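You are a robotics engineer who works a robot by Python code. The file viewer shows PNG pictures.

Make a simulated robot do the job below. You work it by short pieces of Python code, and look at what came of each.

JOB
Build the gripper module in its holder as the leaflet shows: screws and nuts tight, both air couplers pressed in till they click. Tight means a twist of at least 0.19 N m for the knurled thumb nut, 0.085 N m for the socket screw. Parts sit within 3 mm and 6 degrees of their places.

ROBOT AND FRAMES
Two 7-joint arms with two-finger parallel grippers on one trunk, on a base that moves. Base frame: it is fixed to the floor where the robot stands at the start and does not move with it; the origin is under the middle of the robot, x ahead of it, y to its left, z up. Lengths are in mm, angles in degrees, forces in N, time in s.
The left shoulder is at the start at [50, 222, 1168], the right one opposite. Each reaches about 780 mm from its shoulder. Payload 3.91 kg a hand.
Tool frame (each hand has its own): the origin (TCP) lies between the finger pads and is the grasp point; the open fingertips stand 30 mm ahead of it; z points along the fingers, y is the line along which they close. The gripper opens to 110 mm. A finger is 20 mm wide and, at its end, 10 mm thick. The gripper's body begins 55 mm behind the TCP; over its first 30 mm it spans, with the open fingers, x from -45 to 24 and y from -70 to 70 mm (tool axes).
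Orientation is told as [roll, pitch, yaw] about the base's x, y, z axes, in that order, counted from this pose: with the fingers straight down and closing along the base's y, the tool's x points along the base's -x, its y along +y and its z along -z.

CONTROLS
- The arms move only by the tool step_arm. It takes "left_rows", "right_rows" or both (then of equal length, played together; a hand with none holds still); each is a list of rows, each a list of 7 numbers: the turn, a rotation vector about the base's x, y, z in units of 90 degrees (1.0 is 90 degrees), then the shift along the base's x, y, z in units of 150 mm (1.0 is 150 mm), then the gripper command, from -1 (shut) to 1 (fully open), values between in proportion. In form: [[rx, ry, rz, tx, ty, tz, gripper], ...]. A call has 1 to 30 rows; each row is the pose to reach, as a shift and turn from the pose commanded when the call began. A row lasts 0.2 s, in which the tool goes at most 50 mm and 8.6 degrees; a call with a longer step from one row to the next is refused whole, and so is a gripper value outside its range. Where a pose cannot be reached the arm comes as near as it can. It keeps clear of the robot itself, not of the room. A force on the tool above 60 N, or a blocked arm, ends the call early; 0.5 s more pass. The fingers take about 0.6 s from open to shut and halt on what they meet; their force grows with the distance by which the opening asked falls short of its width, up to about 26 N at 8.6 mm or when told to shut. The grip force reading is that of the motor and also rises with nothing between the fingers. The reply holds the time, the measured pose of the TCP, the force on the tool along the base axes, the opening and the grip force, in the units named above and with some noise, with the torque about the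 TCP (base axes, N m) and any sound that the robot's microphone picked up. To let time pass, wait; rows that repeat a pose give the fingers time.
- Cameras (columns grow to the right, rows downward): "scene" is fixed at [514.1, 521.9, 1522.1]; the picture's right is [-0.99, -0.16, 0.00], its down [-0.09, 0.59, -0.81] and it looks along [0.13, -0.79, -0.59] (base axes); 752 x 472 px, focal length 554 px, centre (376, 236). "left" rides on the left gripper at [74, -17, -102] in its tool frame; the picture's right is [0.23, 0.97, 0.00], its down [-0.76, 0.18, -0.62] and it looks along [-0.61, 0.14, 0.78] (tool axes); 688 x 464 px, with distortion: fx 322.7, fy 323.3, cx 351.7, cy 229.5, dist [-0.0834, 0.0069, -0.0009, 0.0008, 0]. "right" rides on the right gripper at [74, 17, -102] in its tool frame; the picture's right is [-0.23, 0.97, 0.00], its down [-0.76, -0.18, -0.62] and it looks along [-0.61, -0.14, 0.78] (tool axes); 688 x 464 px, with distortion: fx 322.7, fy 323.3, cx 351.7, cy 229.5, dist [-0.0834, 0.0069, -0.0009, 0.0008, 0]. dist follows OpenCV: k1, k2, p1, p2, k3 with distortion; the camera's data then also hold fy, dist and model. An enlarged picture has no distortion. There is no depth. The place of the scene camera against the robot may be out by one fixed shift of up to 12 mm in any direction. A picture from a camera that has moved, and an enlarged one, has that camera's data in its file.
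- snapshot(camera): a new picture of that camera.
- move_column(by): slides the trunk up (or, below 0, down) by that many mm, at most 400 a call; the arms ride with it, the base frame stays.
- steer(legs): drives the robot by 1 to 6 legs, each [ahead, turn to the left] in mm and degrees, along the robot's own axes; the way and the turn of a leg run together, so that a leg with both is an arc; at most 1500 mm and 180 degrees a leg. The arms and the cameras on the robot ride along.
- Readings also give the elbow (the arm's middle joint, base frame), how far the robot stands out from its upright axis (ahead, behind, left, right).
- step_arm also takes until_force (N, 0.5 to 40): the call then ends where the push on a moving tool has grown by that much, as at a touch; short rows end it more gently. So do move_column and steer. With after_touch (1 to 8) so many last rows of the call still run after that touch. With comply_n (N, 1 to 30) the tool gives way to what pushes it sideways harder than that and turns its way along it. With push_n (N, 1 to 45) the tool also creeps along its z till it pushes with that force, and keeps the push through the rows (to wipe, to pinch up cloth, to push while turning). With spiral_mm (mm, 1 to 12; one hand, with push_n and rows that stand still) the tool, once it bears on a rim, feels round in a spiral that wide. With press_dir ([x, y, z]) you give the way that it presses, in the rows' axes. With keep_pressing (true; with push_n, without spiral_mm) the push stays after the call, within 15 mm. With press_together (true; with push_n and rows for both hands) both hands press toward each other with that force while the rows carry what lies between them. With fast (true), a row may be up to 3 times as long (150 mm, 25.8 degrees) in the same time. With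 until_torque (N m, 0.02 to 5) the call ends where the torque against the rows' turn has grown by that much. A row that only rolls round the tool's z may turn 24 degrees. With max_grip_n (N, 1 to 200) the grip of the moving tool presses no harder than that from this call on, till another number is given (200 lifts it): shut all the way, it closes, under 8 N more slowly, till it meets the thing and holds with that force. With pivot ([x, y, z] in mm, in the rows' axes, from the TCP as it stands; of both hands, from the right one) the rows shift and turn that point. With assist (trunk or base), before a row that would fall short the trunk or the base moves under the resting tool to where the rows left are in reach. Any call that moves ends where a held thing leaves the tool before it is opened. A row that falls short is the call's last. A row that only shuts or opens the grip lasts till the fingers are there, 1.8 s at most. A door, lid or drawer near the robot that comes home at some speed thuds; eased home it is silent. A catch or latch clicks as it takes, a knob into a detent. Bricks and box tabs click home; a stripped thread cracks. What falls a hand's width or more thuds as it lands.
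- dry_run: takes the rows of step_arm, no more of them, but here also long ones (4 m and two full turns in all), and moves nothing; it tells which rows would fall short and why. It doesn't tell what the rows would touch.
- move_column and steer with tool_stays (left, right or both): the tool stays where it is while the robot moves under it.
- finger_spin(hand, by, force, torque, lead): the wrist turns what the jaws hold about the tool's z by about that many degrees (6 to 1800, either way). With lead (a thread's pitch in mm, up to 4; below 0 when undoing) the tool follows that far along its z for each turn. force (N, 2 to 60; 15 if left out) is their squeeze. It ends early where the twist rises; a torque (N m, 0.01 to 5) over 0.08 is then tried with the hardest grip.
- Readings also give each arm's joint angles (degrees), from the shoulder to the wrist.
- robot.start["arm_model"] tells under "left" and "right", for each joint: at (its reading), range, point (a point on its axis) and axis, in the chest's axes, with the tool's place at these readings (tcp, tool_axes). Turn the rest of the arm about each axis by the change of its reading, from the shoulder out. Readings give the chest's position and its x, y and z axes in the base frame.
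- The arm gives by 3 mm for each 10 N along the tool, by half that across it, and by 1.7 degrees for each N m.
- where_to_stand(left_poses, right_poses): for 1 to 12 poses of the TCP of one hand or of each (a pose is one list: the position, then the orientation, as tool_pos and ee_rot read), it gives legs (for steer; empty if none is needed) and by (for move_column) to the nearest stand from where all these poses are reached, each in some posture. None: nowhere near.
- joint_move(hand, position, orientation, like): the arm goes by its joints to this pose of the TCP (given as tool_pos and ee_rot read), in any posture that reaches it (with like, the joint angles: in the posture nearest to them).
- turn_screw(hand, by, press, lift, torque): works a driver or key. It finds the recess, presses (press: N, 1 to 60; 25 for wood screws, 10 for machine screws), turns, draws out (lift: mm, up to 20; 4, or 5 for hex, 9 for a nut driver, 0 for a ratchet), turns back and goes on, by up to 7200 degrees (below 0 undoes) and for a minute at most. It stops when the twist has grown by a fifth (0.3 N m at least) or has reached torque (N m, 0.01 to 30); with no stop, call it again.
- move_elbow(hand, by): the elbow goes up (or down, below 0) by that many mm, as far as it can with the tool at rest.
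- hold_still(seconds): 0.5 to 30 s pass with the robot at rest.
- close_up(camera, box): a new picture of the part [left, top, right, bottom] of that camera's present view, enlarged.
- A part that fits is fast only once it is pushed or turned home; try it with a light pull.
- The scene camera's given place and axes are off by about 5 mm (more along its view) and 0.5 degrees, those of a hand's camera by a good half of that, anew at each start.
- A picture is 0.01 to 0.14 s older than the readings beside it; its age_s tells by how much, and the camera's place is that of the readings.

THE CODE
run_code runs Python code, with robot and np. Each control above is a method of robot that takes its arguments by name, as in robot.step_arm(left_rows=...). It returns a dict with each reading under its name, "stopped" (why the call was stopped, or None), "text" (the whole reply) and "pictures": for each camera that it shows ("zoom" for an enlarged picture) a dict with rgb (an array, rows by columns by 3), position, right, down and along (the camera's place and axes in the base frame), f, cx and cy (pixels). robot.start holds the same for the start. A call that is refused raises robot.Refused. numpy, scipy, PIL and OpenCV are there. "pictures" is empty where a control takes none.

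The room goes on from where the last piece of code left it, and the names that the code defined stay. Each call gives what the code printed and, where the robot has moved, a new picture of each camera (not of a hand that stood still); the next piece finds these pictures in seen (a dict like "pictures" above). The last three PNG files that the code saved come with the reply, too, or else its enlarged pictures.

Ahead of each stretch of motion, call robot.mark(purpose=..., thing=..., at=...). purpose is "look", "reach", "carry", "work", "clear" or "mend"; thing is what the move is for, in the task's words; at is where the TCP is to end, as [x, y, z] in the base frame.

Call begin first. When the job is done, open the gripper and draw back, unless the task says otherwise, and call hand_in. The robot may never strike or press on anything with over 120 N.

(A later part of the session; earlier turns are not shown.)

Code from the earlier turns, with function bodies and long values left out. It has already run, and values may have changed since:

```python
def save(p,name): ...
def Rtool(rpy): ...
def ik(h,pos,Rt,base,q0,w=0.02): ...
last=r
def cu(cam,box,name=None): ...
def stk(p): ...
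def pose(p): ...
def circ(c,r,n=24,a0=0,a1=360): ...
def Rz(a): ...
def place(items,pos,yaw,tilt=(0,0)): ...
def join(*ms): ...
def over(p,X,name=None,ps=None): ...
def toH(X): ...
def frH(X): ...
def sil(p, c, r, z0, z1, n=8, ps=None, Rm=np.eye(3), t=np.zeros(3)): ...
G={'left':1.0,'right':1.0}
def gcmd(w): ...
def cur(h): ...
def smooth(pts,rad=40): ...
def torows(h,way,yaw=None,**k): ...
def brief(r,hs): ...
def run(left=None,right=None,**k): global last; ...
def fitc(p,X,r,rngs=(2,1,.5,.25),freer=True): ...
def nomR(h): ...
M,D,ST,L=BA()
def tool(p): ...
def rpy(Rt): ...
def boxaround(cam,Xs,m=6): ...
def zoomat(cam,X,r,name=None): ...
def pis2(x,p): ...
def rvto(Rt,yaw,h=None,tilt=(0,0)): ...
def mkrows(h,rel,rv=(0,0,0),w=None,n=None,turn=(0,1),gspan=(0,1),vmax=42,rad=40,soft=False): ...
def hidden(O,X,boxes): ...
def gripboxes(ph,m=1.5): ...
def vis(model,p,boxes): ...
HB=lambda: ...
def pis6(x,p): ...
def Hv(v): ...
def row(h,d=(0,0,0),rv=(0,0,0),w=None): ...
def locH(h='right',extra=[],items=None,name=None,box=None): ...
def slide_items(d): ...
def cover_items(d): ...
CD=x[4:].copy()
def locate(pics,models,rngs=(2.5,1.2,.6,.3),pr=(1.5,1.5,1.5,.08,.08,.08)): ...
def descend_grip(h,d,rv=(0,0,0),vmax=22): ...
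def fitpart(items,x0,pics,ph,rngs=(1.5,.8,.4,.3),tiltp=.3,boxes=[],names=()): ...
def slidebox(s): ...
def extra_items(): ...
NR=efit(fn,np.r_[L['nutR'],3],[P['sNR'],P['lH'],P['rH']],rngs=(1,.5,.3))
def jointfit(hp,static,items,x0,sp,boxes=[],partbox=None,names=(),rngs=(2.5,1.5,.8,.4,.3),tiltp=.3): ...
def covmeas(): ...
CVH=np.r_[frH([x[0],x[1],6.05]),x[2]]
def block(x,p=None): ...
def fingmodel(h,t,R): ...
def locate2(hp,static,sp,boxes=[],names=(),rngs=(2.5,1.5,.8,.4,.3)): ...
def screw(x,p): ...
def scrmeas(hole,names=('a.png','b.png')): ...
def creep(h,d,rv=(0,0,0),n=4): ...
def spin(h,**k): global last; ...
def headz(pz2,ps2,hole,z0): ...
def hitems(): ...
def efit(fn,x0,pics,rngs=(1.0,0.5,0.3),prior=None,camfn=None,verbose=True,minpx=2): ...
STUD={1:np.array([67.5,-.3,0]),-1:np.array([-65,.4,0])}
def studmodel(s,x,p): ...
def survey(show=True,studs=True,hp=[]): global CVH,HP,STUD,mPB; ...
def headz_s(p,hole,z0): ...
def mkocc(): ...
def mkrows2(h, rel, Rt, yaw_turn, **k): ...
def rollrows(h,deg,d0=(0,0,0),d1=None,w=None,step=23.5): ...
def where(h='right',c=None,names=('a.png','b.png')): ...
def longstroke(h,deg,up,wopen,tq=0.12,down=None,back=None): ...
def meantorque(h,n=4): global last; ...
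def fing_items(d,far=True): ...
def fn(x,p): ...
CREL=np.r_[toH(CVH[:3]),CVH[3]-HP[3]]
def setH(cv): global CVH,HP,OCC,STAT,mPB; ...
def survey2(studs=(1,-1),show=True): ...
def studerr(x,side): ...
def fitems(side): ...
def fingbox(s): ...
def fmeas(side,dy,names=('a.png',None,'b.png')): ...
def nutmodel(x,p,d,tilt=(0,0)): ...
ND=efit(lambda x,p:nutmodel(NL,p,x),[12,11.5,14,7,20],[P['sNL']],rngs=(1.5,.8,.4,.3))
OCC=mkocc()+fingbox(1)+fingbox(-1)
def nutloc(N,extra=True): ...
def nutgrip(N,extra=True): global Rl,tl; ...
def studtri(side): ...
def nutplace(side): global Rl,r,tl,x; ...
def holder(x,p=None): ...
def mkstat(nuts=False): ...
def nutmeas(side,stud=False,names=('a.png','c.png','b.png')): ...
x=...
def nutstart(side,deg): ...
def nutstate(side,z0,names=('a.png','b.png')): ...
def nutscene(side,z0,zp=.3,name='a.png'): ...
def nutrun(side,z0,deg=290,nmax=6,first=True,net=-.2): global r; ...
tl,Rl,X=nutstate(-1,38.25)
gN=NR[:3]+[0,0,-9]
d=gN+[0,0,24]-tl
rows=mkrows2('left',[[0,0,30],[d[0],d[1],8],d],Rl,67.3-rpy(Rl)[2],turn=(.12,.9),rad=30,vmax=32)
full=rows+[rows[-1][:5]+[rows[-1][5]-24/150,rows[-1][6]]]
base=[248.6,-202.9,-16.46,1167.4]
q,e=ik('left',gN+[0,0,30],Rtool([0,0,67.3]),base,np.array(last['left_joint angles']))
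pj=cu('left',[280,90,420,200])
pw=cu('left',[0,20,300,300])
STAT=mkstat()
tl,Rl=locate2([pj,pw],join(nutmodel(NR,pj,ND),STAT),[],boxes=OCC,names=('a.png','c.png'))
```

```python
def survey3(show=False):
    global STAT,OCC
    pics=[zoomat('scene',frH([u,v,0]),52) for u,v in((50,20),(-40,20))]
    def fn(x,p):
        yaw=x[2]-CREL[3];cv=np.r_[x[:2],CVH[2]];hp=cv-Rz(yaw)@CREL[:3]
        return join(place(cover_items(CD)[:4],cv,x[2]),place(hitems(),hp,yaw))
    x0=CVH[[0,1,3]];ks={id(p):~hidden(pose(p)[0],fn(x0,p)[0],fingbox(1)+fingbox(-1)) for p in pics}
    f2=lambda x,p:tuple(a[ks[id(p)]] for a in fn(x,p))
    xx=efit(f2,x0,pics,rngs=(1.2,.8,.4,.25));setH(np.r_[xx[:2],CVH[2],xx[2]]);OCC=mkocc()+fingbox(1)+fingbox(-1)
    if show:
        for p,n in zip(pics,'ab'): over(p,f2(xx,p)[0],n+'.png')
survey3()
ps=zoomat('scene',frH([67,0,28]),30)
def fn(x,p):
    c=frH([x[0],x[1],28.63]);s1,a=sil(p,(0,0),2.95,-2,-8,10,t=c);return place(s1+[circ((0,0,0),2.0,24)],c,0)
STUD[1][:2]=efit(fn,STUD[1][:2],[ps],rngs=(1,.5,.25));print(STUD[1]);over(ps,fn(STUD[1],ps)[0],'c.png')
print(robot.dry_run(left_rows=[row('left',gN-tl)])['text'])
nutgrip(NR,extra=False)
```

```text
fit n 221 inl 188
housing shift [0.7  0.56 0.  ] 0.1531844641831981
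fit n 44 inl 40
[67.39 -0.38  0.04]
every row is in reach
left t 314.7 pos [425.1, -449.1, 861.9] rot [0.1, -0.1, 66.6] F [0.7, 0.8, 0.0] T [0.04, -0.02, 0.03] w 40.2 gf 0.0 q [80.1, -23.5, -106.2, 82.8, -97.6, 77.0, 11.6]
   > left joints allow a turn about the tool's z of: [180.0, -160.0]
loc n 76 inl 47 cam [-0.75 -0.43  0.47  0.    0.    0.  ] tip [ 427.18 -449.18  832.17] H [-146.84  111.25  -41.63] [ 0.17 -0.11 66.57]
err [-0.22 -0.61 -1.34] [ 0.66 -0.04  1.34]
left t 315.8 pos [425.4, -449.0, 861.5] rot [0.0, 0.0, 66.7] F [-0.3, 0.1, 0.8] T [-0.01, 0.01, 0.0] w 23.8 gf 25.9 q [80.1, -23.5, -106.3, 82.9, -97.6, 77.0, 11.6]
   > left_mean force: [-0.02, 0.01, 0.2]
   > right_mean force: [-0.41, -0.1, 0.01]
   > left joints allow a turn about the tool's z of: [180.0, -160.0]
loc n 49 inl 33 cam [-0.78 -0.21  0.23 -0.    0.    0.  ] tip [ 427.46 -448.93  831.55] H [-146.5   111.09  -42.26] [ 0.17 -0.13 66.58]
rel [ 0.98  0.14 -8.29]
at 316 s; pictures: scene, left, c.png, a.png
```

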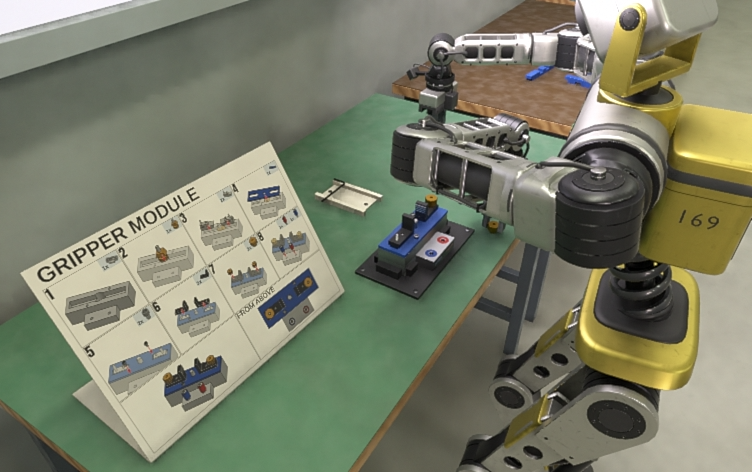

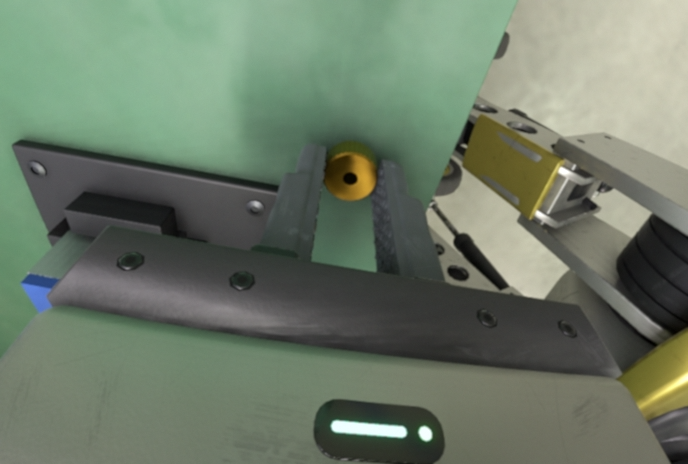

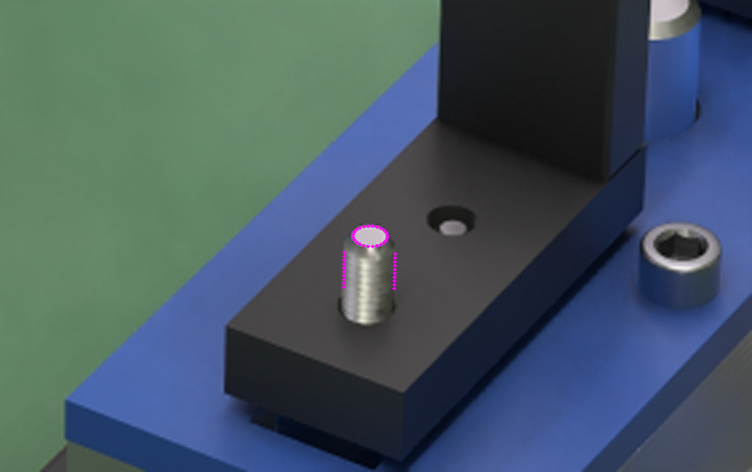

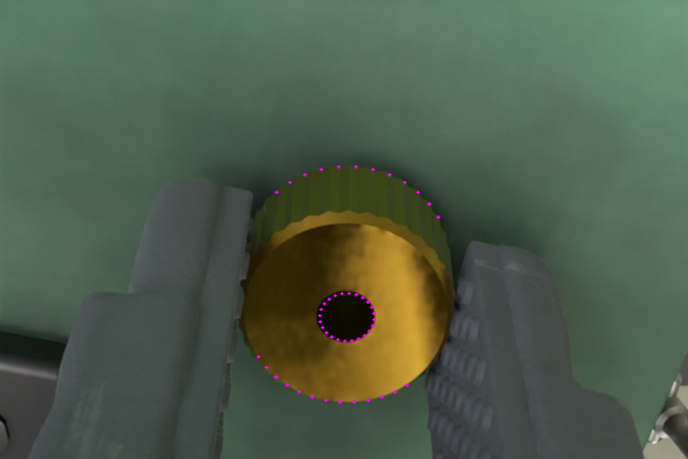

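```python
NREL=(NR[:3]-tl)@Rl
goal=frH([STUD[1][0]+1.0,STUD[1][1],28.6+13+11.7]);d=goal-tl
robot.mark(purpose='carry',thing='second thumb nut',at=list(frH([67,0,64])))
rows=mkrows2('left',[[0,0,112],[d[0],d[1],d[2]+20],d],Rl,.7,rad=45,vmax=32,soft=True)
r=run(left=rows)
def nutplace(side):
    global x,tl,Rl,r
    e=studerr(x,side);dz=toH(x[:3])[2]-20-28.6-2.0
    run(left=creep('left',e*.6+[0,0,-dz],n=4))
    x,tl,Rl=nutmeas(side);e=studerr(x,side);print('err',e)
    if np.linalg.norm(e)>1.1:
        run(left=creep('left',e*.65,n=3));x,tl,Rl=nutmeas(side);e=studerr(x,side);print('err',e)
    if np.linalg.norm(e)<1.1:
        rows=[row('left',e*.65+[0,0,-z]) for z in(.5,1.4,2.6,4,5.4,6.6,7.6,8.5,9.4,10.3,11.2,12.1)]
        r=run(left=rows,until_force=4)
        x,tl,Rl=nutmeas(side)
if not r['stopped']: x,tl,Rl=nutmeas(1)
```

```text
left t 319.2 pos [611.4, -294.0, 956.8] rot [0.0, -0.1, 67.1] F [0.3, -0.2, -0.4] T [-0.01, 0.0, 0.02] w 23.8 gf 26.0 q [90.1, 19.1, -94.7, 105.8, -91.2, 85.6, -9.7]
   > left joints allow a turn about the tool's z of: [160.0, -180.0]
joint n 276 inl 242 cam [-1.63 -0.96  0.99 -0.09 -0.08 -0.07]
part in H [66.26 -0.65 61.59] yaw,tilt [-0.01 -0.2  -0.02] | tip in H [67.28 -0.66 53.25] [-0.12 -0.08 66.99] | rel [ 1.01 -0.02 -8.34]
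at 319 s; pictures: scene, left, a.png, c.png, b.png
```

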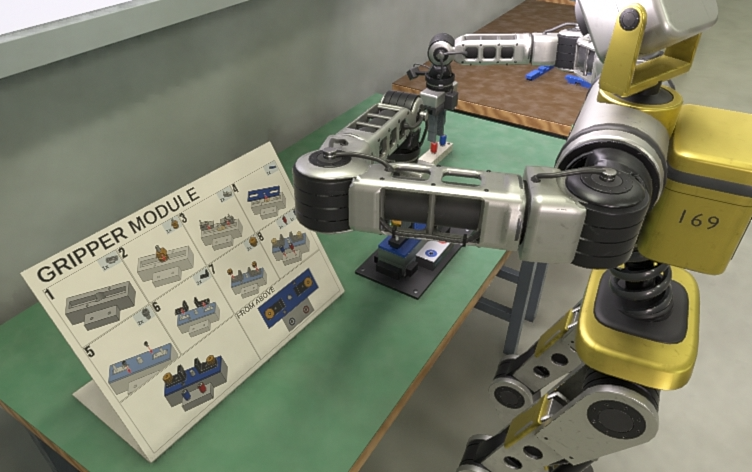

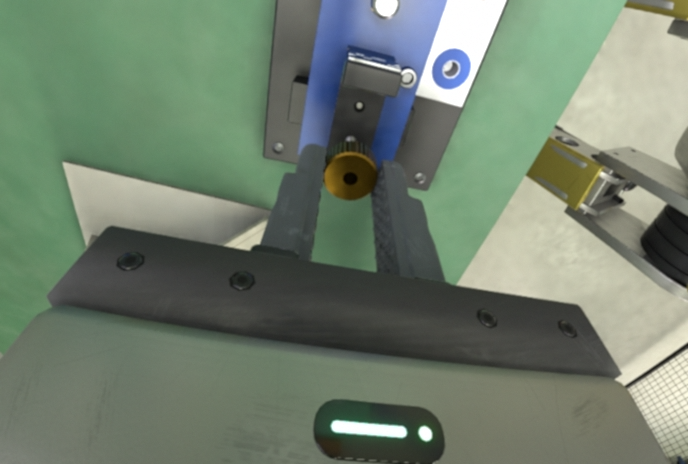

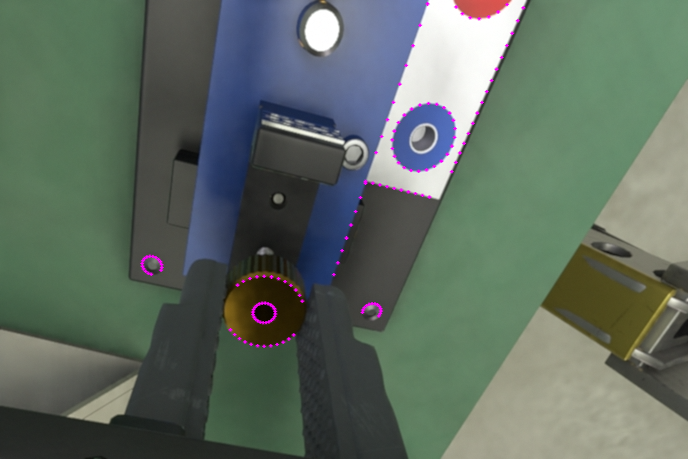

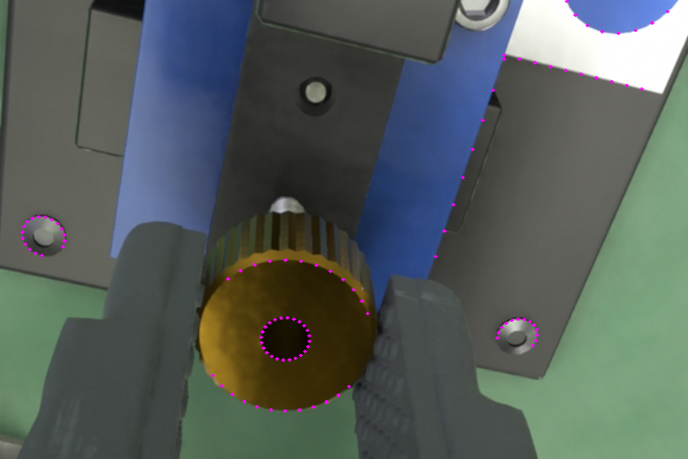

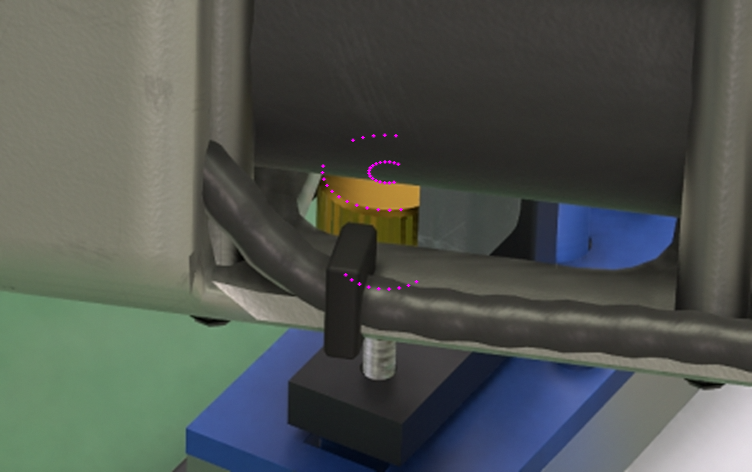

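```python
def nutmeas(side,stud=False,names=('a.png','c.png')):
    pj=cu('left',[190,0,600,270]);pz=cu('left',[285,80,450,215]);t0,R0_=tool(pj);ps=zoomat('scene',t0+[0,0,-5],50,'b.png')
    c=t0+R0_@NREL
    it=[circ((0,0,0),3.25,24),circ((0,0,0),ND[1],36)]
    return jointfit([pj,pz],STAT,it,lambda t,R:np.r_[t+R@NREL,0],[],boxes=OCC,partbox=[([-14,-14,-21],[14,14,1])],names=names,tiltp=.5)
nutplace(1)
```

```text
left t 320.4 pos [612.8, -293.3, 945.4] rot [0.0, 0.1, 67.2] F [-0.2, 0.6, -1.1] T [-0.01, 0.0, 0.03] w 23.8 gf 25.9 q [89.1, 19.2, -95.5, 105.8, -92.5, 84.6, -9.6]
   > left joints allow a turn about the tool's z of: [160.0, -180.0]
joint n 228 inl 206 cam [-1.02 -0.31  1.13 -0.09 -0.08 -0.1 ]
part in H [67.   -0.36 50.92] yaw,tilt [-0.   -0.3  -0.08] | tip in H [67.86 -0.39 42.84] [-0.09  0.05 67.04] | rel [ 0.87  0.01 -8.07]
err [0.16 0.36 0.  ]
left t 323.2 pos [612.7, -292.6, 938.3] rot [0.0, -0.1, 67.1] F [-0.5, -0.3, 0.5] T [0.03, 0.01, 0.01] w 23.8 gf 25.9 q [88.2, 19.2, -96.2, 105.6, -93.5, 83.9, -9.7]
   > left joints allow a turn about the tool's z of: [160.0, -180.0]
   > stopped in row 12 (left hand): the force on the tool changed by as much as was asked; the commanded pose now lies on the row's line, as far along as the tool got
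STOPPED stopped in row 12 (left hand): the force on the tool changed by as much as was asked; the commanded pose now lies on the row's line, as far along as the tool got
joint n 215 inl 203 cam [-0.62 -0.57  1.27 -0.04 -0.07 -0.03]
part in H [67.43 -0.22 42.51] yaw,tilt [-0.   -0.25 -0.13] | tip in H [68.34 -0.23 34.38] [-0.05 -0.02 66.98] | rel [ 0.91 -0.   -8.13]
at 323 s; pictures: scene, left, b.png, a.png, c.png
```

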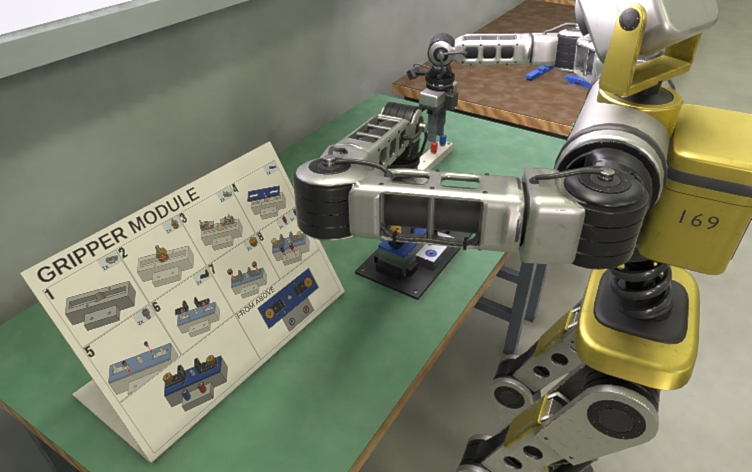

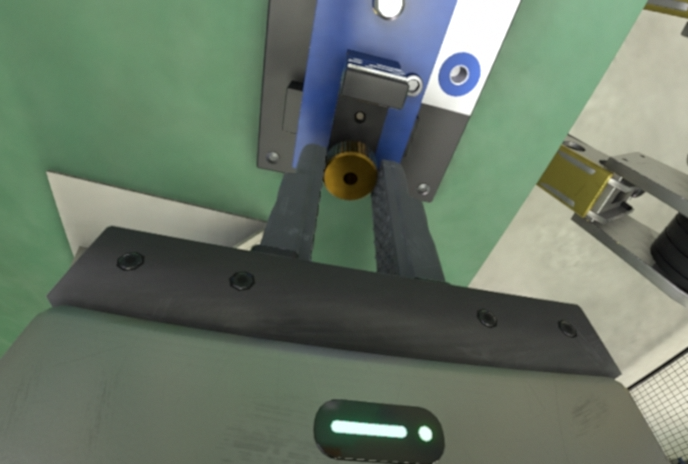

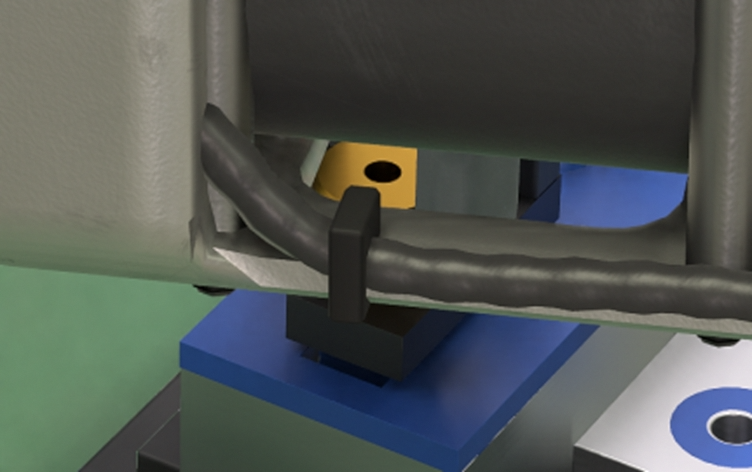

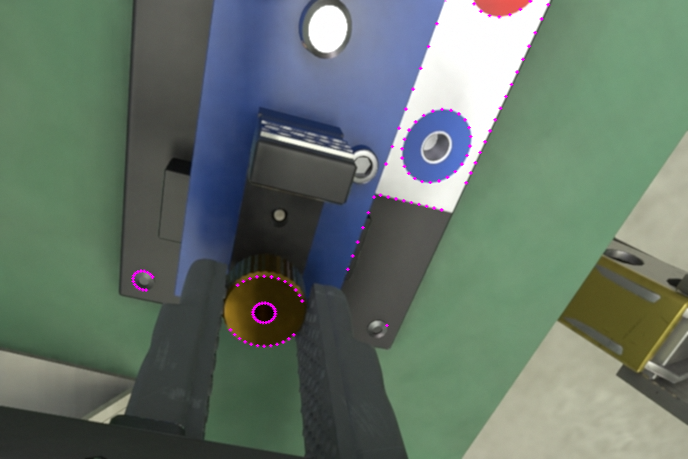

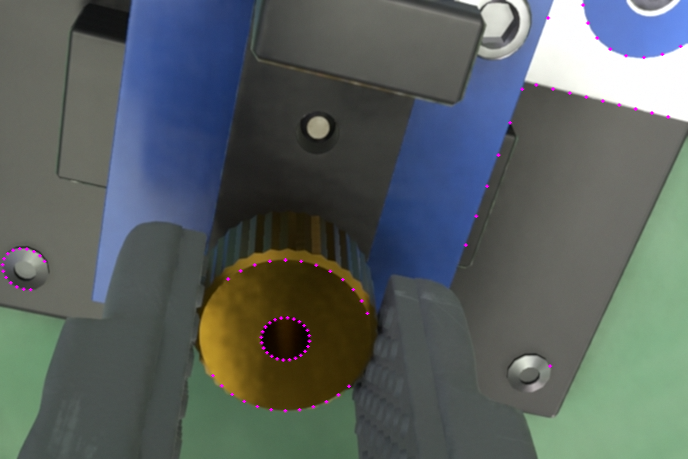

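```python
robot.mark(purpose='work',thing='second thumb nut',at=list(frH([67,0,61])))
def nuthand(side,z0):
    global NREL
    pj=cu('left',[120,0,600,280]);pz=cu('left',[285,80,450,215]);zoomat('scene',frH([67*side,0,35]),50,'b.png')
    ST.pop(stk(pz),None);t,R=tool(pz)
    fn2=lambda x,p:place([circ((0,0,0),3.25,24),circ((0,0,0),ND[1],48)],t+R@x,0)
    rel=efit(fn2,[0,0,-9],[pz],rngs=(2,1,.5,.25),prior=[2,2,3],verbose=False)
    c=frH([STUD[side][0],STUD[side][1],z0])
    t,R=locate2([pj],STAT,[],boxes=OCC+[(c,np.eye(3),[-14,-14,-21],[14,14,1])],names=('a.png',),rngs=(3.5,2.5,1.5,.8,.4,.3))
    X=t+R@rel;print('nut',toH(X),'in tool',rel);return t,R,X,rel
r,ecc=nutstart(1,138)
tl,Rl,X,rel=nuthand(1,42.1)
if not r['stopped']:
    rows=[row('left',w=30)]+rollrows('left',285,ecc+[0,0,-.6],w=30)
    r=run(left=rows);tl,Rl,X,rel=nuthand(1,42.1)
```

```text
every row is in reach
left t 325.1 pos [610.9, -294.8, 938.0] rot [-0.1, -0.1, -70.4] F [0.2, -0.8, -4.1] T [0.03, -0.02, 0.0] w 23.8 gf 25.4 q [89.1, 18.8, -97.2, 105.4, -92.8, 82.9, -147.3]
   > left joints allow a turn about the tool's z of: [20.0, -320.0]
loc n 157 inl 134 cam [ 2.96  0.76  0.87  0.06 -0.05  0.02] tip [ 612.06 -295.07  907.49] H [66.45 -0.27 33.68] [  0.02  -0.08 -70.58]
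nut [67.31  0.63 42.31] in tool [ 1.23 -0.08 -8.63]
left t 328.3 pos [610.8, -293.7, 936.6] rot [0.2, 0.1, -145.6] F [-0.4, 0.9, 0.2] T [0.0, 0.03, 0.01] w 30.0 gf 0.1 q [84.5, 19.2, -92.5, 105.5, -96.2, 87.2, 137.5]
   > left joints allow a turn about the tool's z of: [310.0, -30.0]
loc n 48 inl 24 cam [ 0.84 -4.51 -1.7   0.01  0.    0.03] tip [ 610.07 -295.93  904.15] H [64.89  1.24 30.34] [   0.14   -0.   -145.58]
nut [65.1   1.47 39.35] in tool [ 0.05 -0.28 -9.01]
at 328 s; pictures: scene, left, b.png, a.png
```

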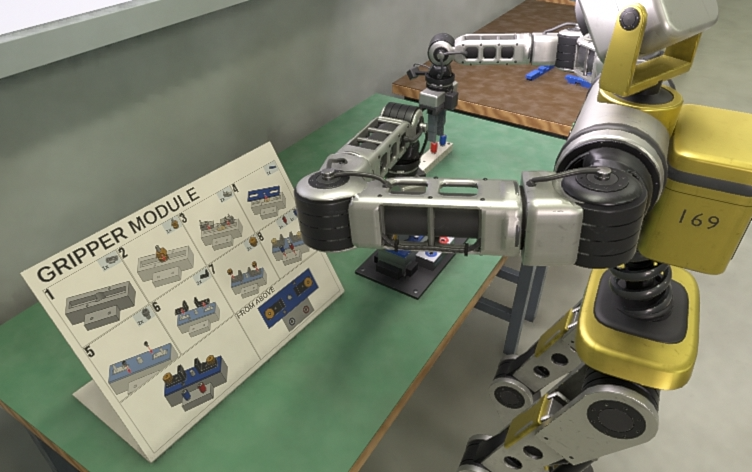

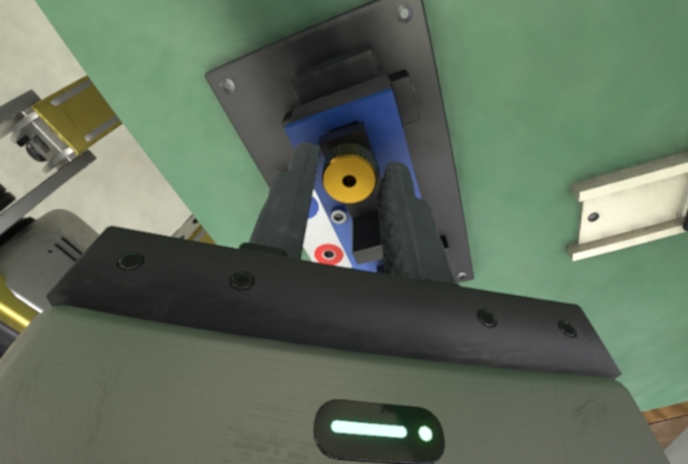

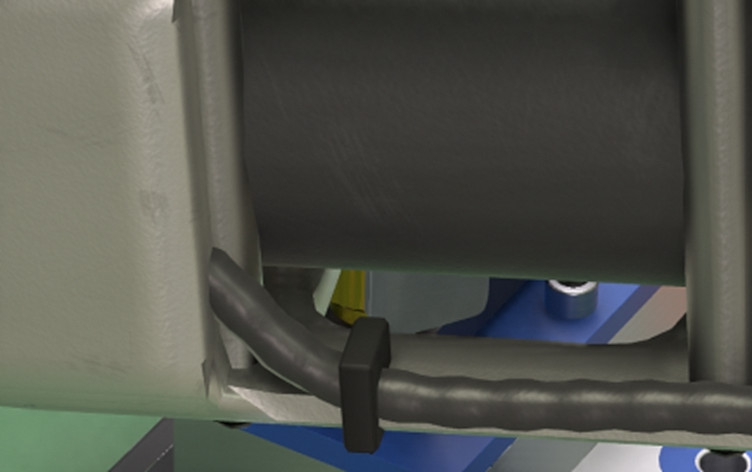

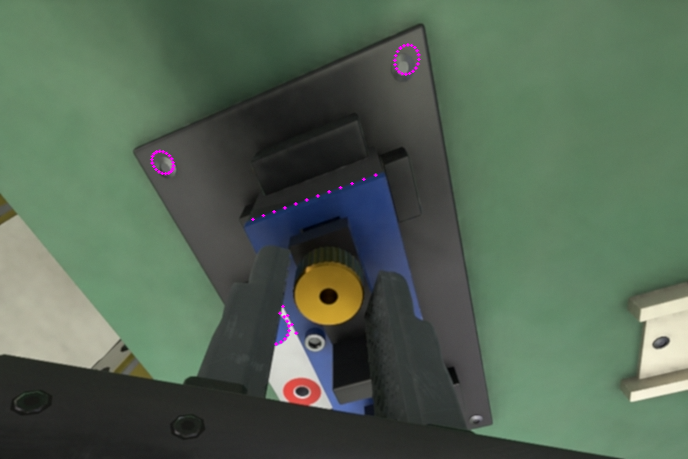

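```python
z0=42.15
for i in range(6):
    if i==0: run(left=[row('left',w=0)])
    else:
        c=np.array([0,0,1.15])
        rows=[row('left',c*.5,w=30)]+rollrows('left',285,c,w=30);rows+=[rows[-1],rows[-1][:6]+[-1.0]]
        r=run(left=rows)
        if r['stopped']: break
    r=run(left=rollrows('left',-285,(0,0,-.4),(0,0,-1.6)),until_torque=0.22);z0=max(38.3,z0-285/360)
    tl,Rl,X,rel=nuthand(1,z0);err=X-frH([STUD[1][0],STUD[1][1],z0])
    if r['stopped']: break
    if np.linalg.norm(err)>2.2 or np.linalg.norm(r['left_force'])>9 or r['left_ft_torque'][2]>.15: print('pause');break
```

```text
left t 328.9 pos [610.8, -293.6, 936.6] rot [0.2, 0.1, -145.6] F [0.3, 0.2, 0.1] T [0.01, -0.01, -0.01] w 23.3 gf 25.9 q [84.5, 19.2, -92.5, 105.5, -96.2, 87.3, 137.4]
   > left_mean force: [-0.37, 0.46, 0.19]
   > right_mean force: [0.13, 0.35, -0.07]
   > left joints allow a turn about the tool's z of: [310.0, -30.0]
left t 332.0 pos [611.5, -293.8, 936.6] rot [0.1, 0.2, -70.9] F [0.1, -0.9, -0.3] T [-0.03, 0.01, 0.04] w 23.3 gf 26.1 q [88.9, 18.8, -97.6, 105.4, -93.1, 82.7, -147.5]
   > left joints allow a turn about the tool's z of: [20.0, -320.0]
loc n 153 inl 134 cam [ 1.68 -1.09  0.27  0.05 -0.02 -0.  ] tip [ 611.84 -294.13  906.49] H [67.23  0.3  32.68] [  0.21   0.04 -70.89]
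nut [67.1   0.3  41.46] in tool [-0.09 -0.05 -8.78]
left t 336.0 pos [612.6, -294.1, 936.0] rot [0.0, -0.2, -145.5] F [0.1, 0.8, -0.5] T [-0.01, -0.02, 0.0] w 24.0 gf 25.9 q [83.9, 19.3, -92.1, 105.4, -96.6, 87.5, 137.3]
   > left_mean force: [0.2, -0.03, 0.07]
   > right_mean force: [0.03, -0.25, 0.2]
   > left joints allow a turn about the tool's z of: [310.0, -30.0]
left t 339.0 pos [612.0, -292.9, 936.3] rot [0.0, 0.0, -70.8] F [1.1, 1.3, 4.6] T [0.01, 0.01, 0.0] w 24.0 gf 25.9 q [89.2, 18.8, -97.8, 105.4, -92.8, 82.5, -147.4]
   > left joints allow a turn about the tool's z of: [20.0, -320.0]
loc n 152 inl 133 cam [ 1.67 -1.09  0.22  0.04 -0.03 -0.04] tip [ 611.74 -294.04  906.27] H [67.27  0.43 32.46] [  0.18   0.   -70.77]
nut [67.06  0.35 40.64] in tool [-0.21 -0.06 -8.18]
left t 343.4 pos [612.4, -292.7, 936.5] rot [0.1, -0.3, -145.8] F [1.6, -0.1, 0.3] T [-0.01, 0.01, 0.04] w 23.6 gf 25.8 q [82.1, 19.5, -90.1, 105.5, -97.8, 89.2, 136.8]
   > left_mean force: [0.25, -0.03, 0.24]
   > right_mean force: [-0.21, 0.09, 0.08]
   > left joints allow a turn about the tool's z of: [310.0, -30.0]
left t 346.4 pos [611.1, -293.9, 936.0] rot [-0.1, 0.2, -70.7] F [-0.3, 2.1, 4.2] T [-0.02, 0.02, 0.02] w 23.6 gf 25.5 q [89.0, 18.6, -97.8, 105.1, -93.0, 82.6, -147.5]
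   > left joints allow a turn about the tool's z of: [20.0, -320.0]
loc n 149 inl 130 cam [ 2.08 -0.84  0.65  0.02  0.01 -0.02] tip [ 611.85 -294.23  905.78] H [67.14  0.25 31.97] [  0.23   0.19 -70.74]
nut [66.68 -0.06 39.91] in tool [-0.53 -0.05 -7.94]
left t 350.9 pos [611.2, -293.8, 935.8] rot [0.1, 0.1, -145.6] F [-0.4, 0.1, 1.0] T [0.03, 0.03, 0.0] w 24.3 gf 26.8 q [81.7, 19.3, -89.8, 105.5, -98.3, 89.6, 137.1]
   > left_mean force: [-0.11, -0.02, 0.3]
   > right_mean force: [-0.02, 0.22, -0.26]
   > left joints allow a turn about the tool's z of: [310.0, -40.0]
left t 354.0 pos [611.3, -293.4, 934.2] rot [0.0, -0.1, -70.8] F [1.3, 0.5, 3.8] T [0.0, 0.01, 0.0] w 24.3 gf 26.2 q [88.8, 18.9, -97.9, 105.4, -93.4, 82.2, -147.5]
   > left joints allow a turn about the tool's z of: [20.0, -320.0]
loc n 148 inl 130 cam [ 1.81 -0.78 -0.21  0.04  0.02  0.07] tip [ 611.84 -294.24  904.73] H [67.14  0.25 30.92] [  0.11  -0.16 -70.78]
nut [66.91  0.17 39.21] in tool [-0.25 -0.07 -8.28]
left t 357.8 pos [611.4, -293.2, 934.3] rot [-0.2, 0.1, -145.6] F [0.6, -1.2, 0.3] T [0.01, -0.05, 0.0] w 23.6 gf 26.1 q [82.2, 19.2, -90.3, 105.4, -97.8, 89.3, 137.1]
   > left_mean force: [0.03, -0.22, 0.09]
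   > right_mean force: [-0.27, -0.04, 0.22]
   > left joints allow a turn about the tool's z of: [310.0, -30.0]
left t 360.2 pos [611.0, -293.7, 935.4] rot [-0.2, -0.1, 28.1] F [-1.3, 0.3, -0.8] T [0.06, 0.05, -0.04] w 24.1 gf 25.8 q [86.7, 19.0, -95.7, 105.4, -94.9, 84.4, -48.5]
   > left joints allow a turn about the tool's z of: [120.0, -220.0]
   > stopped in row 10 (left hand): the torque grew by the amount asked; the commanded pose is now the measured one
STOPPED stopped in row 10 (left hand): the torque grew by the amount asked; the commanded pose is now the measured one
loc n 76 inl 58 cam [ 0.43 -0.07  0.93 -0.04  0.04  0.01] tip [ 611.75 -294.69  904.86] H [66.68  0.16 31.05] [ 0.01 -0.09 28.08]
nut [66.79  0.01 38.74] in tool [-0.2  -0.05 -7.69]
at 360 s; pictures: scene, left, b.png, a.png
```

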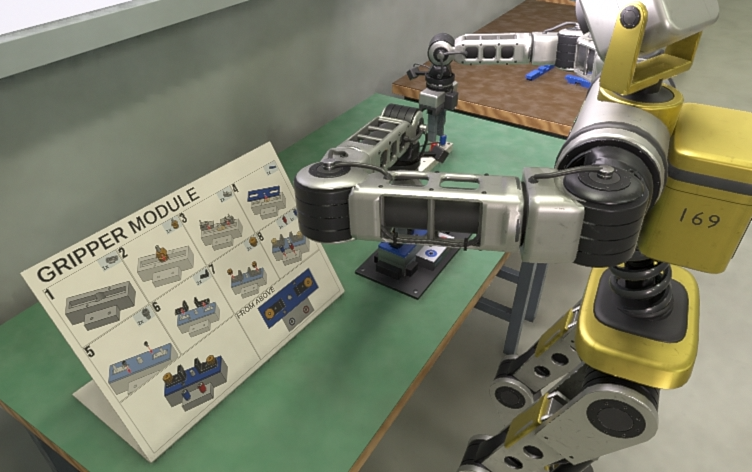

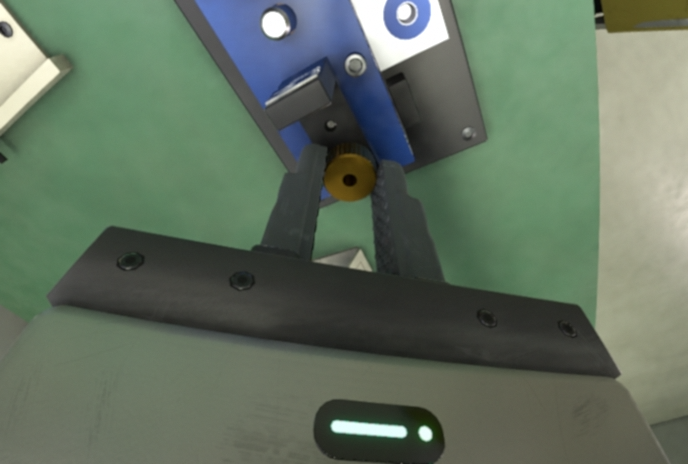

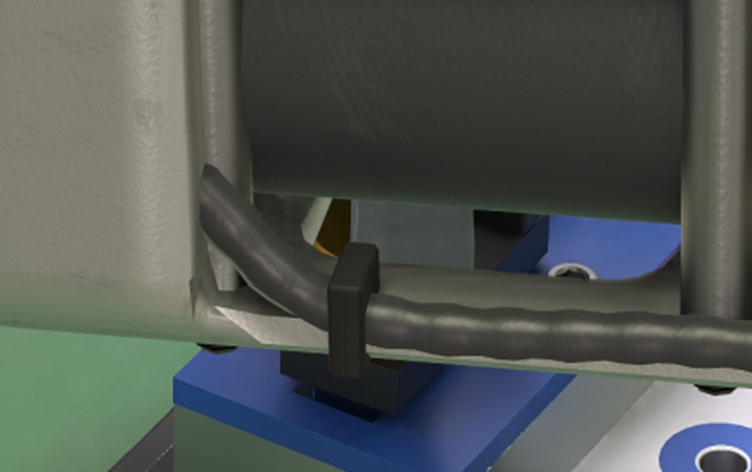

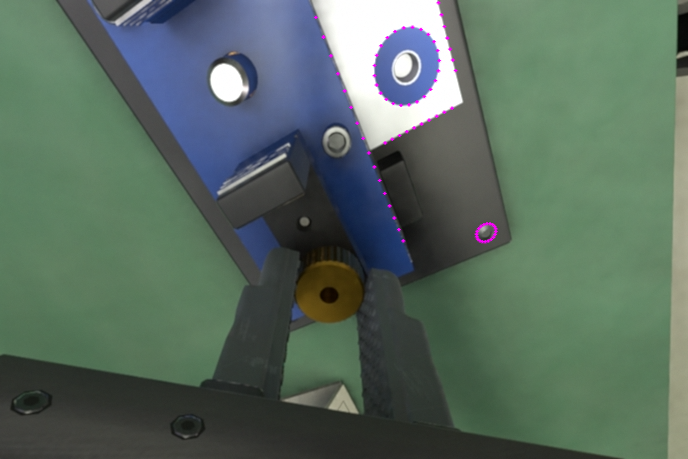

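```python
robot.mark(purpose="work", thing="knurled thumb nut", at=[611,-294,935])
r=run(left=rollrows('left',-12,step=3.4),until_torque=0.6)
print(last['text'])
```

```text
left t 362.1 pos [611.5, -293.8, 935.5] rot [0.2, -0.1, 16.4] F [-0.9, -0.7, -0.1] T [0.01, 0.03, 0.14] w 24.1 gf 26.4 q [86.9, 18.9, -95.8, 105.2, -94.6, 84.3, -60.4]
   > left joints allow a turn about the tool's z of: [110.0, -230.0]
t: 362.1
left_tool_pos: [611.5, -293.8, 935.5]
left_ee_rot: [0.2, -0.1, 16.4]
left_force: [-0.9, -0.7, -0.1]
left_ft_torque: [0.01, 0.03, 0.14]
left_gripper_width: 24.1
left_grasp_force: 26.4
left_joint angles: [86.9, 18.9, -95.8, 105.2, -94.6, 84.3, -60.4]
left_elbow: [658.2, -10.5, 1154.9]
right_tool_pos: [576.3, -736.9, 913.8]
right_ee_rot: [-0.2, -0.1, 157.2]
right_force: [0.6, 0.2, -0.2]
right_ft_torque: [-0.01, 0.0, 0.04]
right_gripper_width: 29.9
right_grasp_force: 0.0
right_joint angles: [68.8, 65.2, -73.6, 83.0, -98.1, 86.0, 23.3]
right_elbow: [288.1, -718.1, 1123.5]
left joints allow a turn about the tool's z of: [110.0, -230.0]
trunk travel left (down, up): [-415.0, 67.0]
robot x, y, heading: [249.9, -200.6, -16.8]
stands out: [564.0, 293.0, 354.0, 545.0]
chest position: [248.6, -202.9, 1172.3]
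chest axes: [[0.959, -0.2834, -0.0002], [0.2834, 0.959, 0.0], [0.0001, -0.0001, 1.0]]
at 362 s; pictures: scene, left
```

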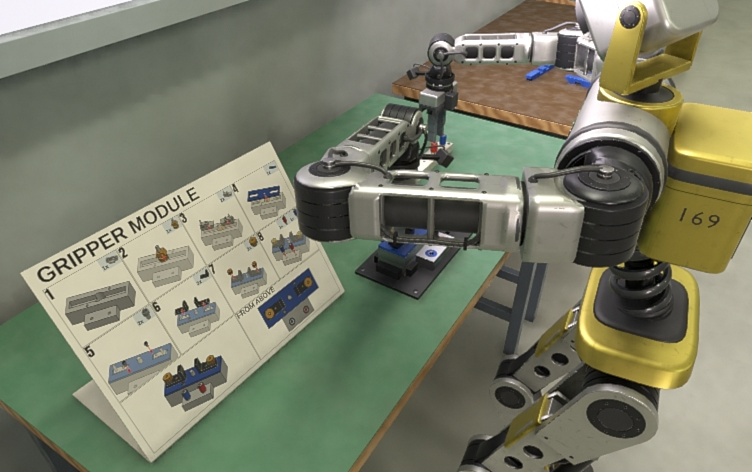

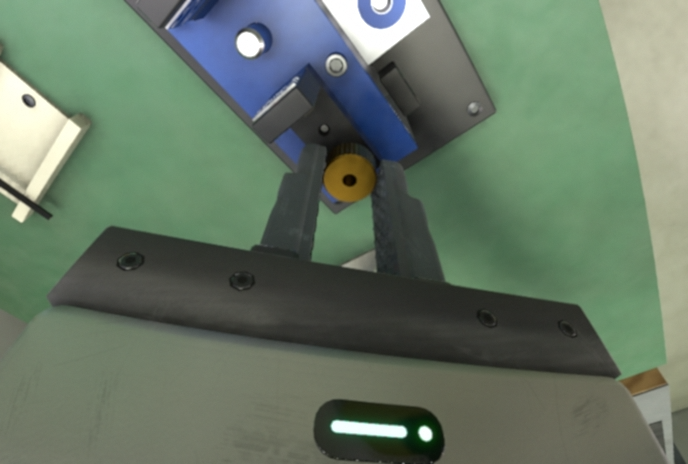

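```python
r=robot.hold_still(seconds=0.5)
print(r['text'])
```

```text
t: 362.6
left_tool_pos: [611.5, -293.8, 935.5]
left_ee_rot: [0.2, -0.1, 16.4]
left_force: [-0.3, -0.5, 0.8]
left_mean force: [-0.4, 0.2, -0.04]
left_ft_torque: [-0.02, -0.03, 0.08]
left_gripper_width: 24.1
left_grasp_force: 26.6
left_joint angles: [86.9, 18.9, -95.8, 105.2, -94.6, 84.3, -60.4]
left_elbow: [658.2, -10.5, 1154.9]
right_tool_pos: [576.3, -736.9, 913.8]
right_ee_rot: [-0.2, -0.1, 157.2]
right_force: [-0.4, -0.2, 0.7]
right_mean force: [0.3, 0.02, 0.29]
right_ft_torque: [0.0, 0.0, 0.02]
right_gripper_width: 29.9
right_grasp_force: 0.0
right_joint angles: [68.8, 65.2, -73.6, 83.0, -98.1, 86.0, 23.3]
right_elbow: [288.1, -718.1, 1123.5]
trunk travel left (down, up): [-415.0, 67.0]
robot x, y, heading: [249.9, -200.6, -16.8]
stands out: [564.0, 293.0, 354.0, 545.0]
chest position: [248.6, -202.9, 1172.3]
chest axes: [[0.959, -0.2833, -0.0002], [0.2833, 0.959, 0.0], [0.0002, -0.0001, 1.0]]
at 363 s; pictures: scene
```

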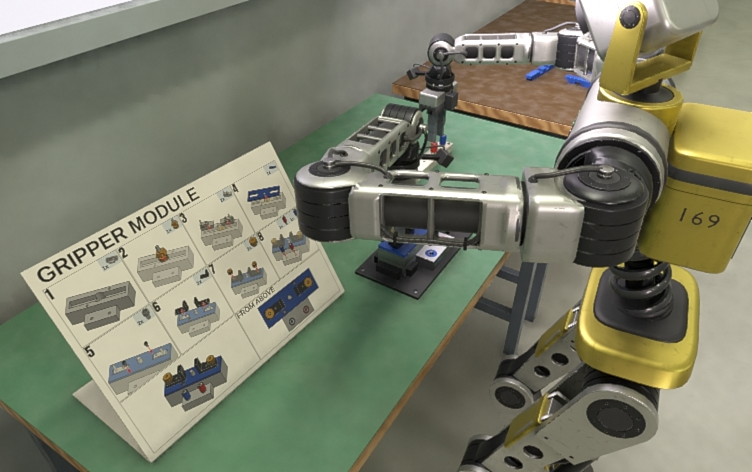

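```python
pa=cu('left',[300,130,400,220],'n_a')
robot.mark(purpose="work", thing="knurled thumb nut", at=[611,-294,935])
r=run(left=rollrows('left',-36,step=4),until_torque=0.22)
print(last['stopped'])
pb=cu('left',[300,130,400,220],'n_b')
```

```text
Traceback (most recent call last):
  File "code122", line 1, in <module>
    pa=cu('left',[300,130,400,220],'n_a')
  File "code20", line 5, in cu
    if name: save(p,name)
             ~~~~^^^^^^^^
  File "code1", line 4, in save
    Image.fromarray(p['rgb']).save(name)
    ~~~~~~~~~~~~~~~~~~~~~~~~~~~~~~^^^^^^
ValueError: unknown file extension:
at 363 s; pictures: 736_zoom.png
```

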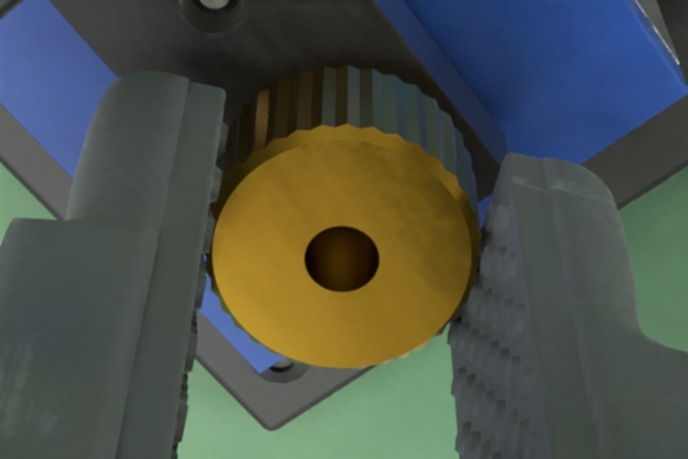

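```python
pa=cu('left',[300,130,400,220],'n_a.png')
robot.mark(purpose="work", thing="knurled thumb nut", at=[611,-294,935])
r=run(left=rollrows('left',-36,step=4),until_torque=0.22)
print(last['stopped'])
pb=cu('left',[300,130,400,220],'n_b.png')
```

```text
left t 366.2 pos [611.9, -294.9, 934.4] rot [0.0, 0.1, -19.5] F [-2.5, 1.5, 2.2] T [0.03, 0.09, 0.09] w 23.9 gf 26.0 q [87.4, 18.9, -96.3, 105.2, -94.2, 83.7, -96.5]
   > left joints allow a turn about the tool's z of: [70.0, -270.0]
None
at 366 s; pictures: scene, left, n_a.png, n_b.png
```

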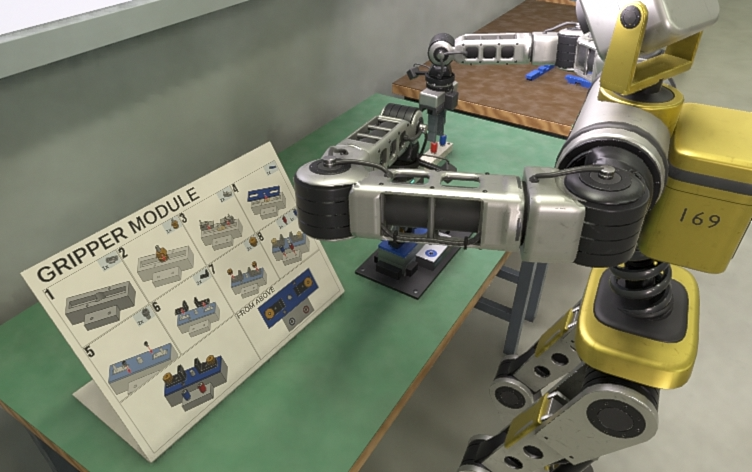

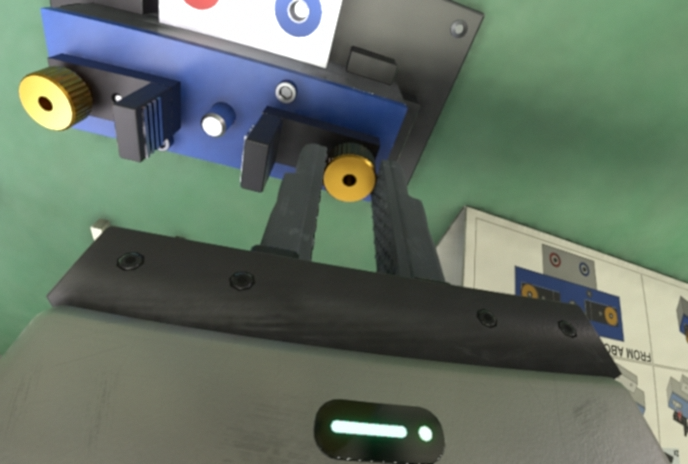

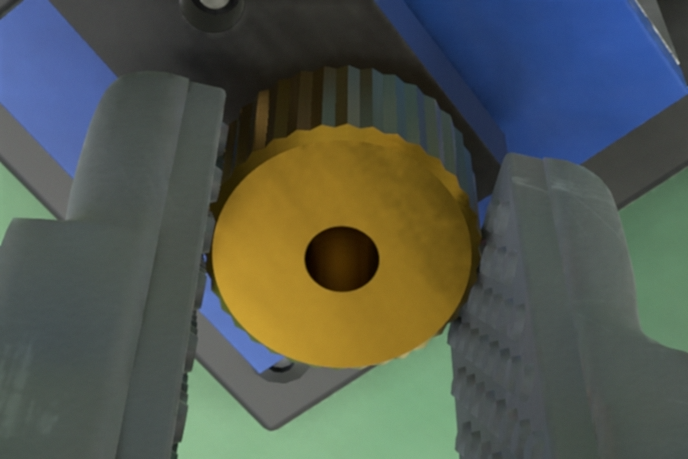

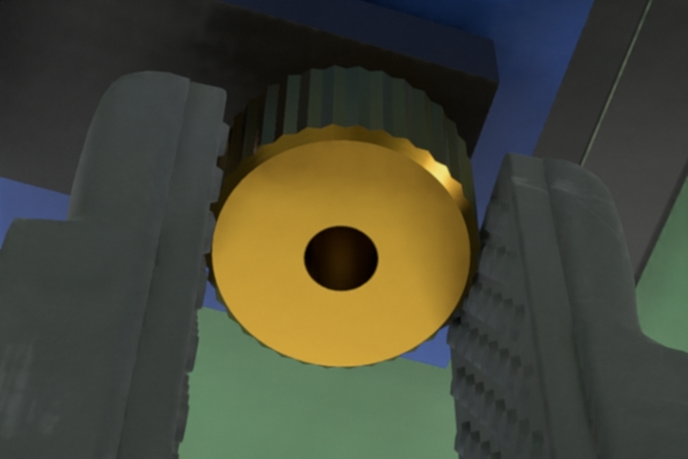

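```python
Ts=[]
for i in range(8):
    r=robot.snapshot(camera='left')
    if 'left_ft_torque' in r: Ts.append([r['t']]+list(r['left_ft_torque']))
print(r['text'][:600])
print(np.array(Ts))
```

```text
taken
[]
at 366 s; pictures: none, as the robot has not moved
```

```python
Ts=[]
for i in range(3):
    r=robot.hold_still(seconds=0.5)
    Ts.append([r['t']]+list(r['left_ft_torque'])+list(r['left_mean force']))
print(np.array(Ts))
```

```text
[[366.7    0.02   0.06   0.08  -2.59   2.07   2.92]
 [367.2    0.05   0.09   0.05  -2.12   2.33   2.71]
 [367.7    0.06   0.09   0.02  -2.09   1.77   3.07]]
at 368 s; pictures: scene
```

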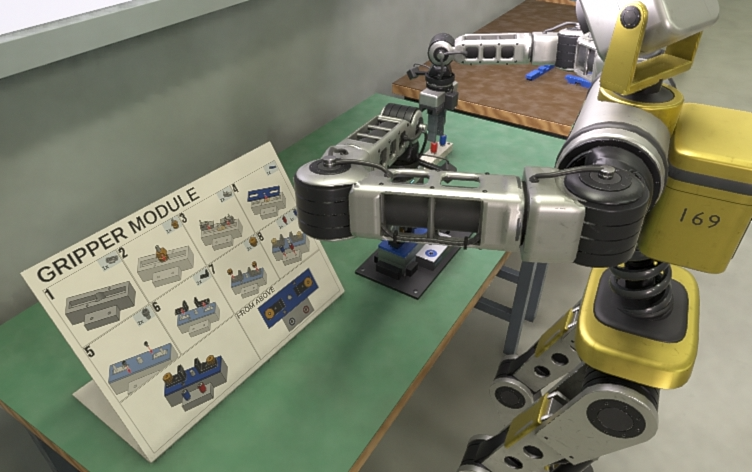

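```python
robot.mark(purpose="work", thing="knurled thumb nut", at=[612,-295,934])
r=run(left=rollrows('left',-24,step=6),until_torque=0.2)
print(last['stopped'])
```

```text
left t 368.7 pos [612.2, -295.0, 934.1] rot [-0.1, 0.0, -30.5] F [0.2, 0.4, -1.0] T [0.01, -0.01, -0.01] w 23.7 gf 26.7 q [87.5, 18.9, -96.4, 105.2, -94.1, 83.6, -107.4]
   > left joints allow a turn about the tool's z of: [60.0, -280.0]
   > stopped in row 4 (left hand): the torque grew by the amount asked; the commanded pose is now the measured one
STOPPED stopped in row 4 (left hand): the torque grew by the amount asked; the commanded pose is now the measured one
stopped in row 4 (left hand): the torque grew by the amount asked; the commanded pose is now the measured one
at 369 s; pictures: scene, left
```

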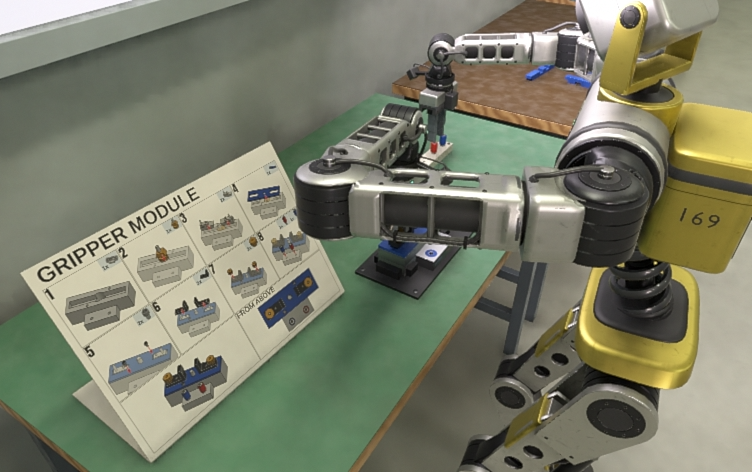

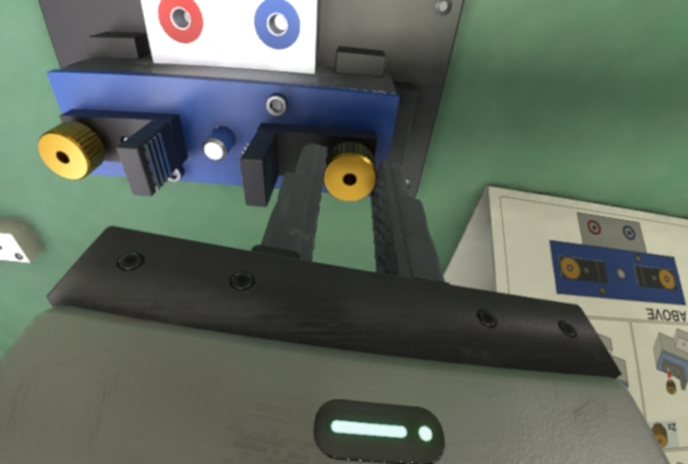

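```python
pr=robot.snapshot(camera='right')['pictures']['right']
save(pr,'r0.png')
z1=zoomat('right',np.array(L['cplR'])+[0,0,-12],30,'r1.png')
z2=zoomat('scene',(np.array(L['cplR'])+np.array(L['cplB']))/2+[0,0,0],70,'s1.png')
print(L['cplR'],L['cplB'])
print(tool(z1))
```

```text
[ 578.71 -738.22  870.8 ] [ 559.44 -784.35  870.79]
(array([ 578.54, -737.95,  883.84]), array([[ 0.92, -0.39,  0.  ],
       [-0.39, -0.92,  0.  ],
       [ 0.  , -0.  , -1.  ]]))
at 369 s; pictures: r0.png, r1.png, s1.png
```

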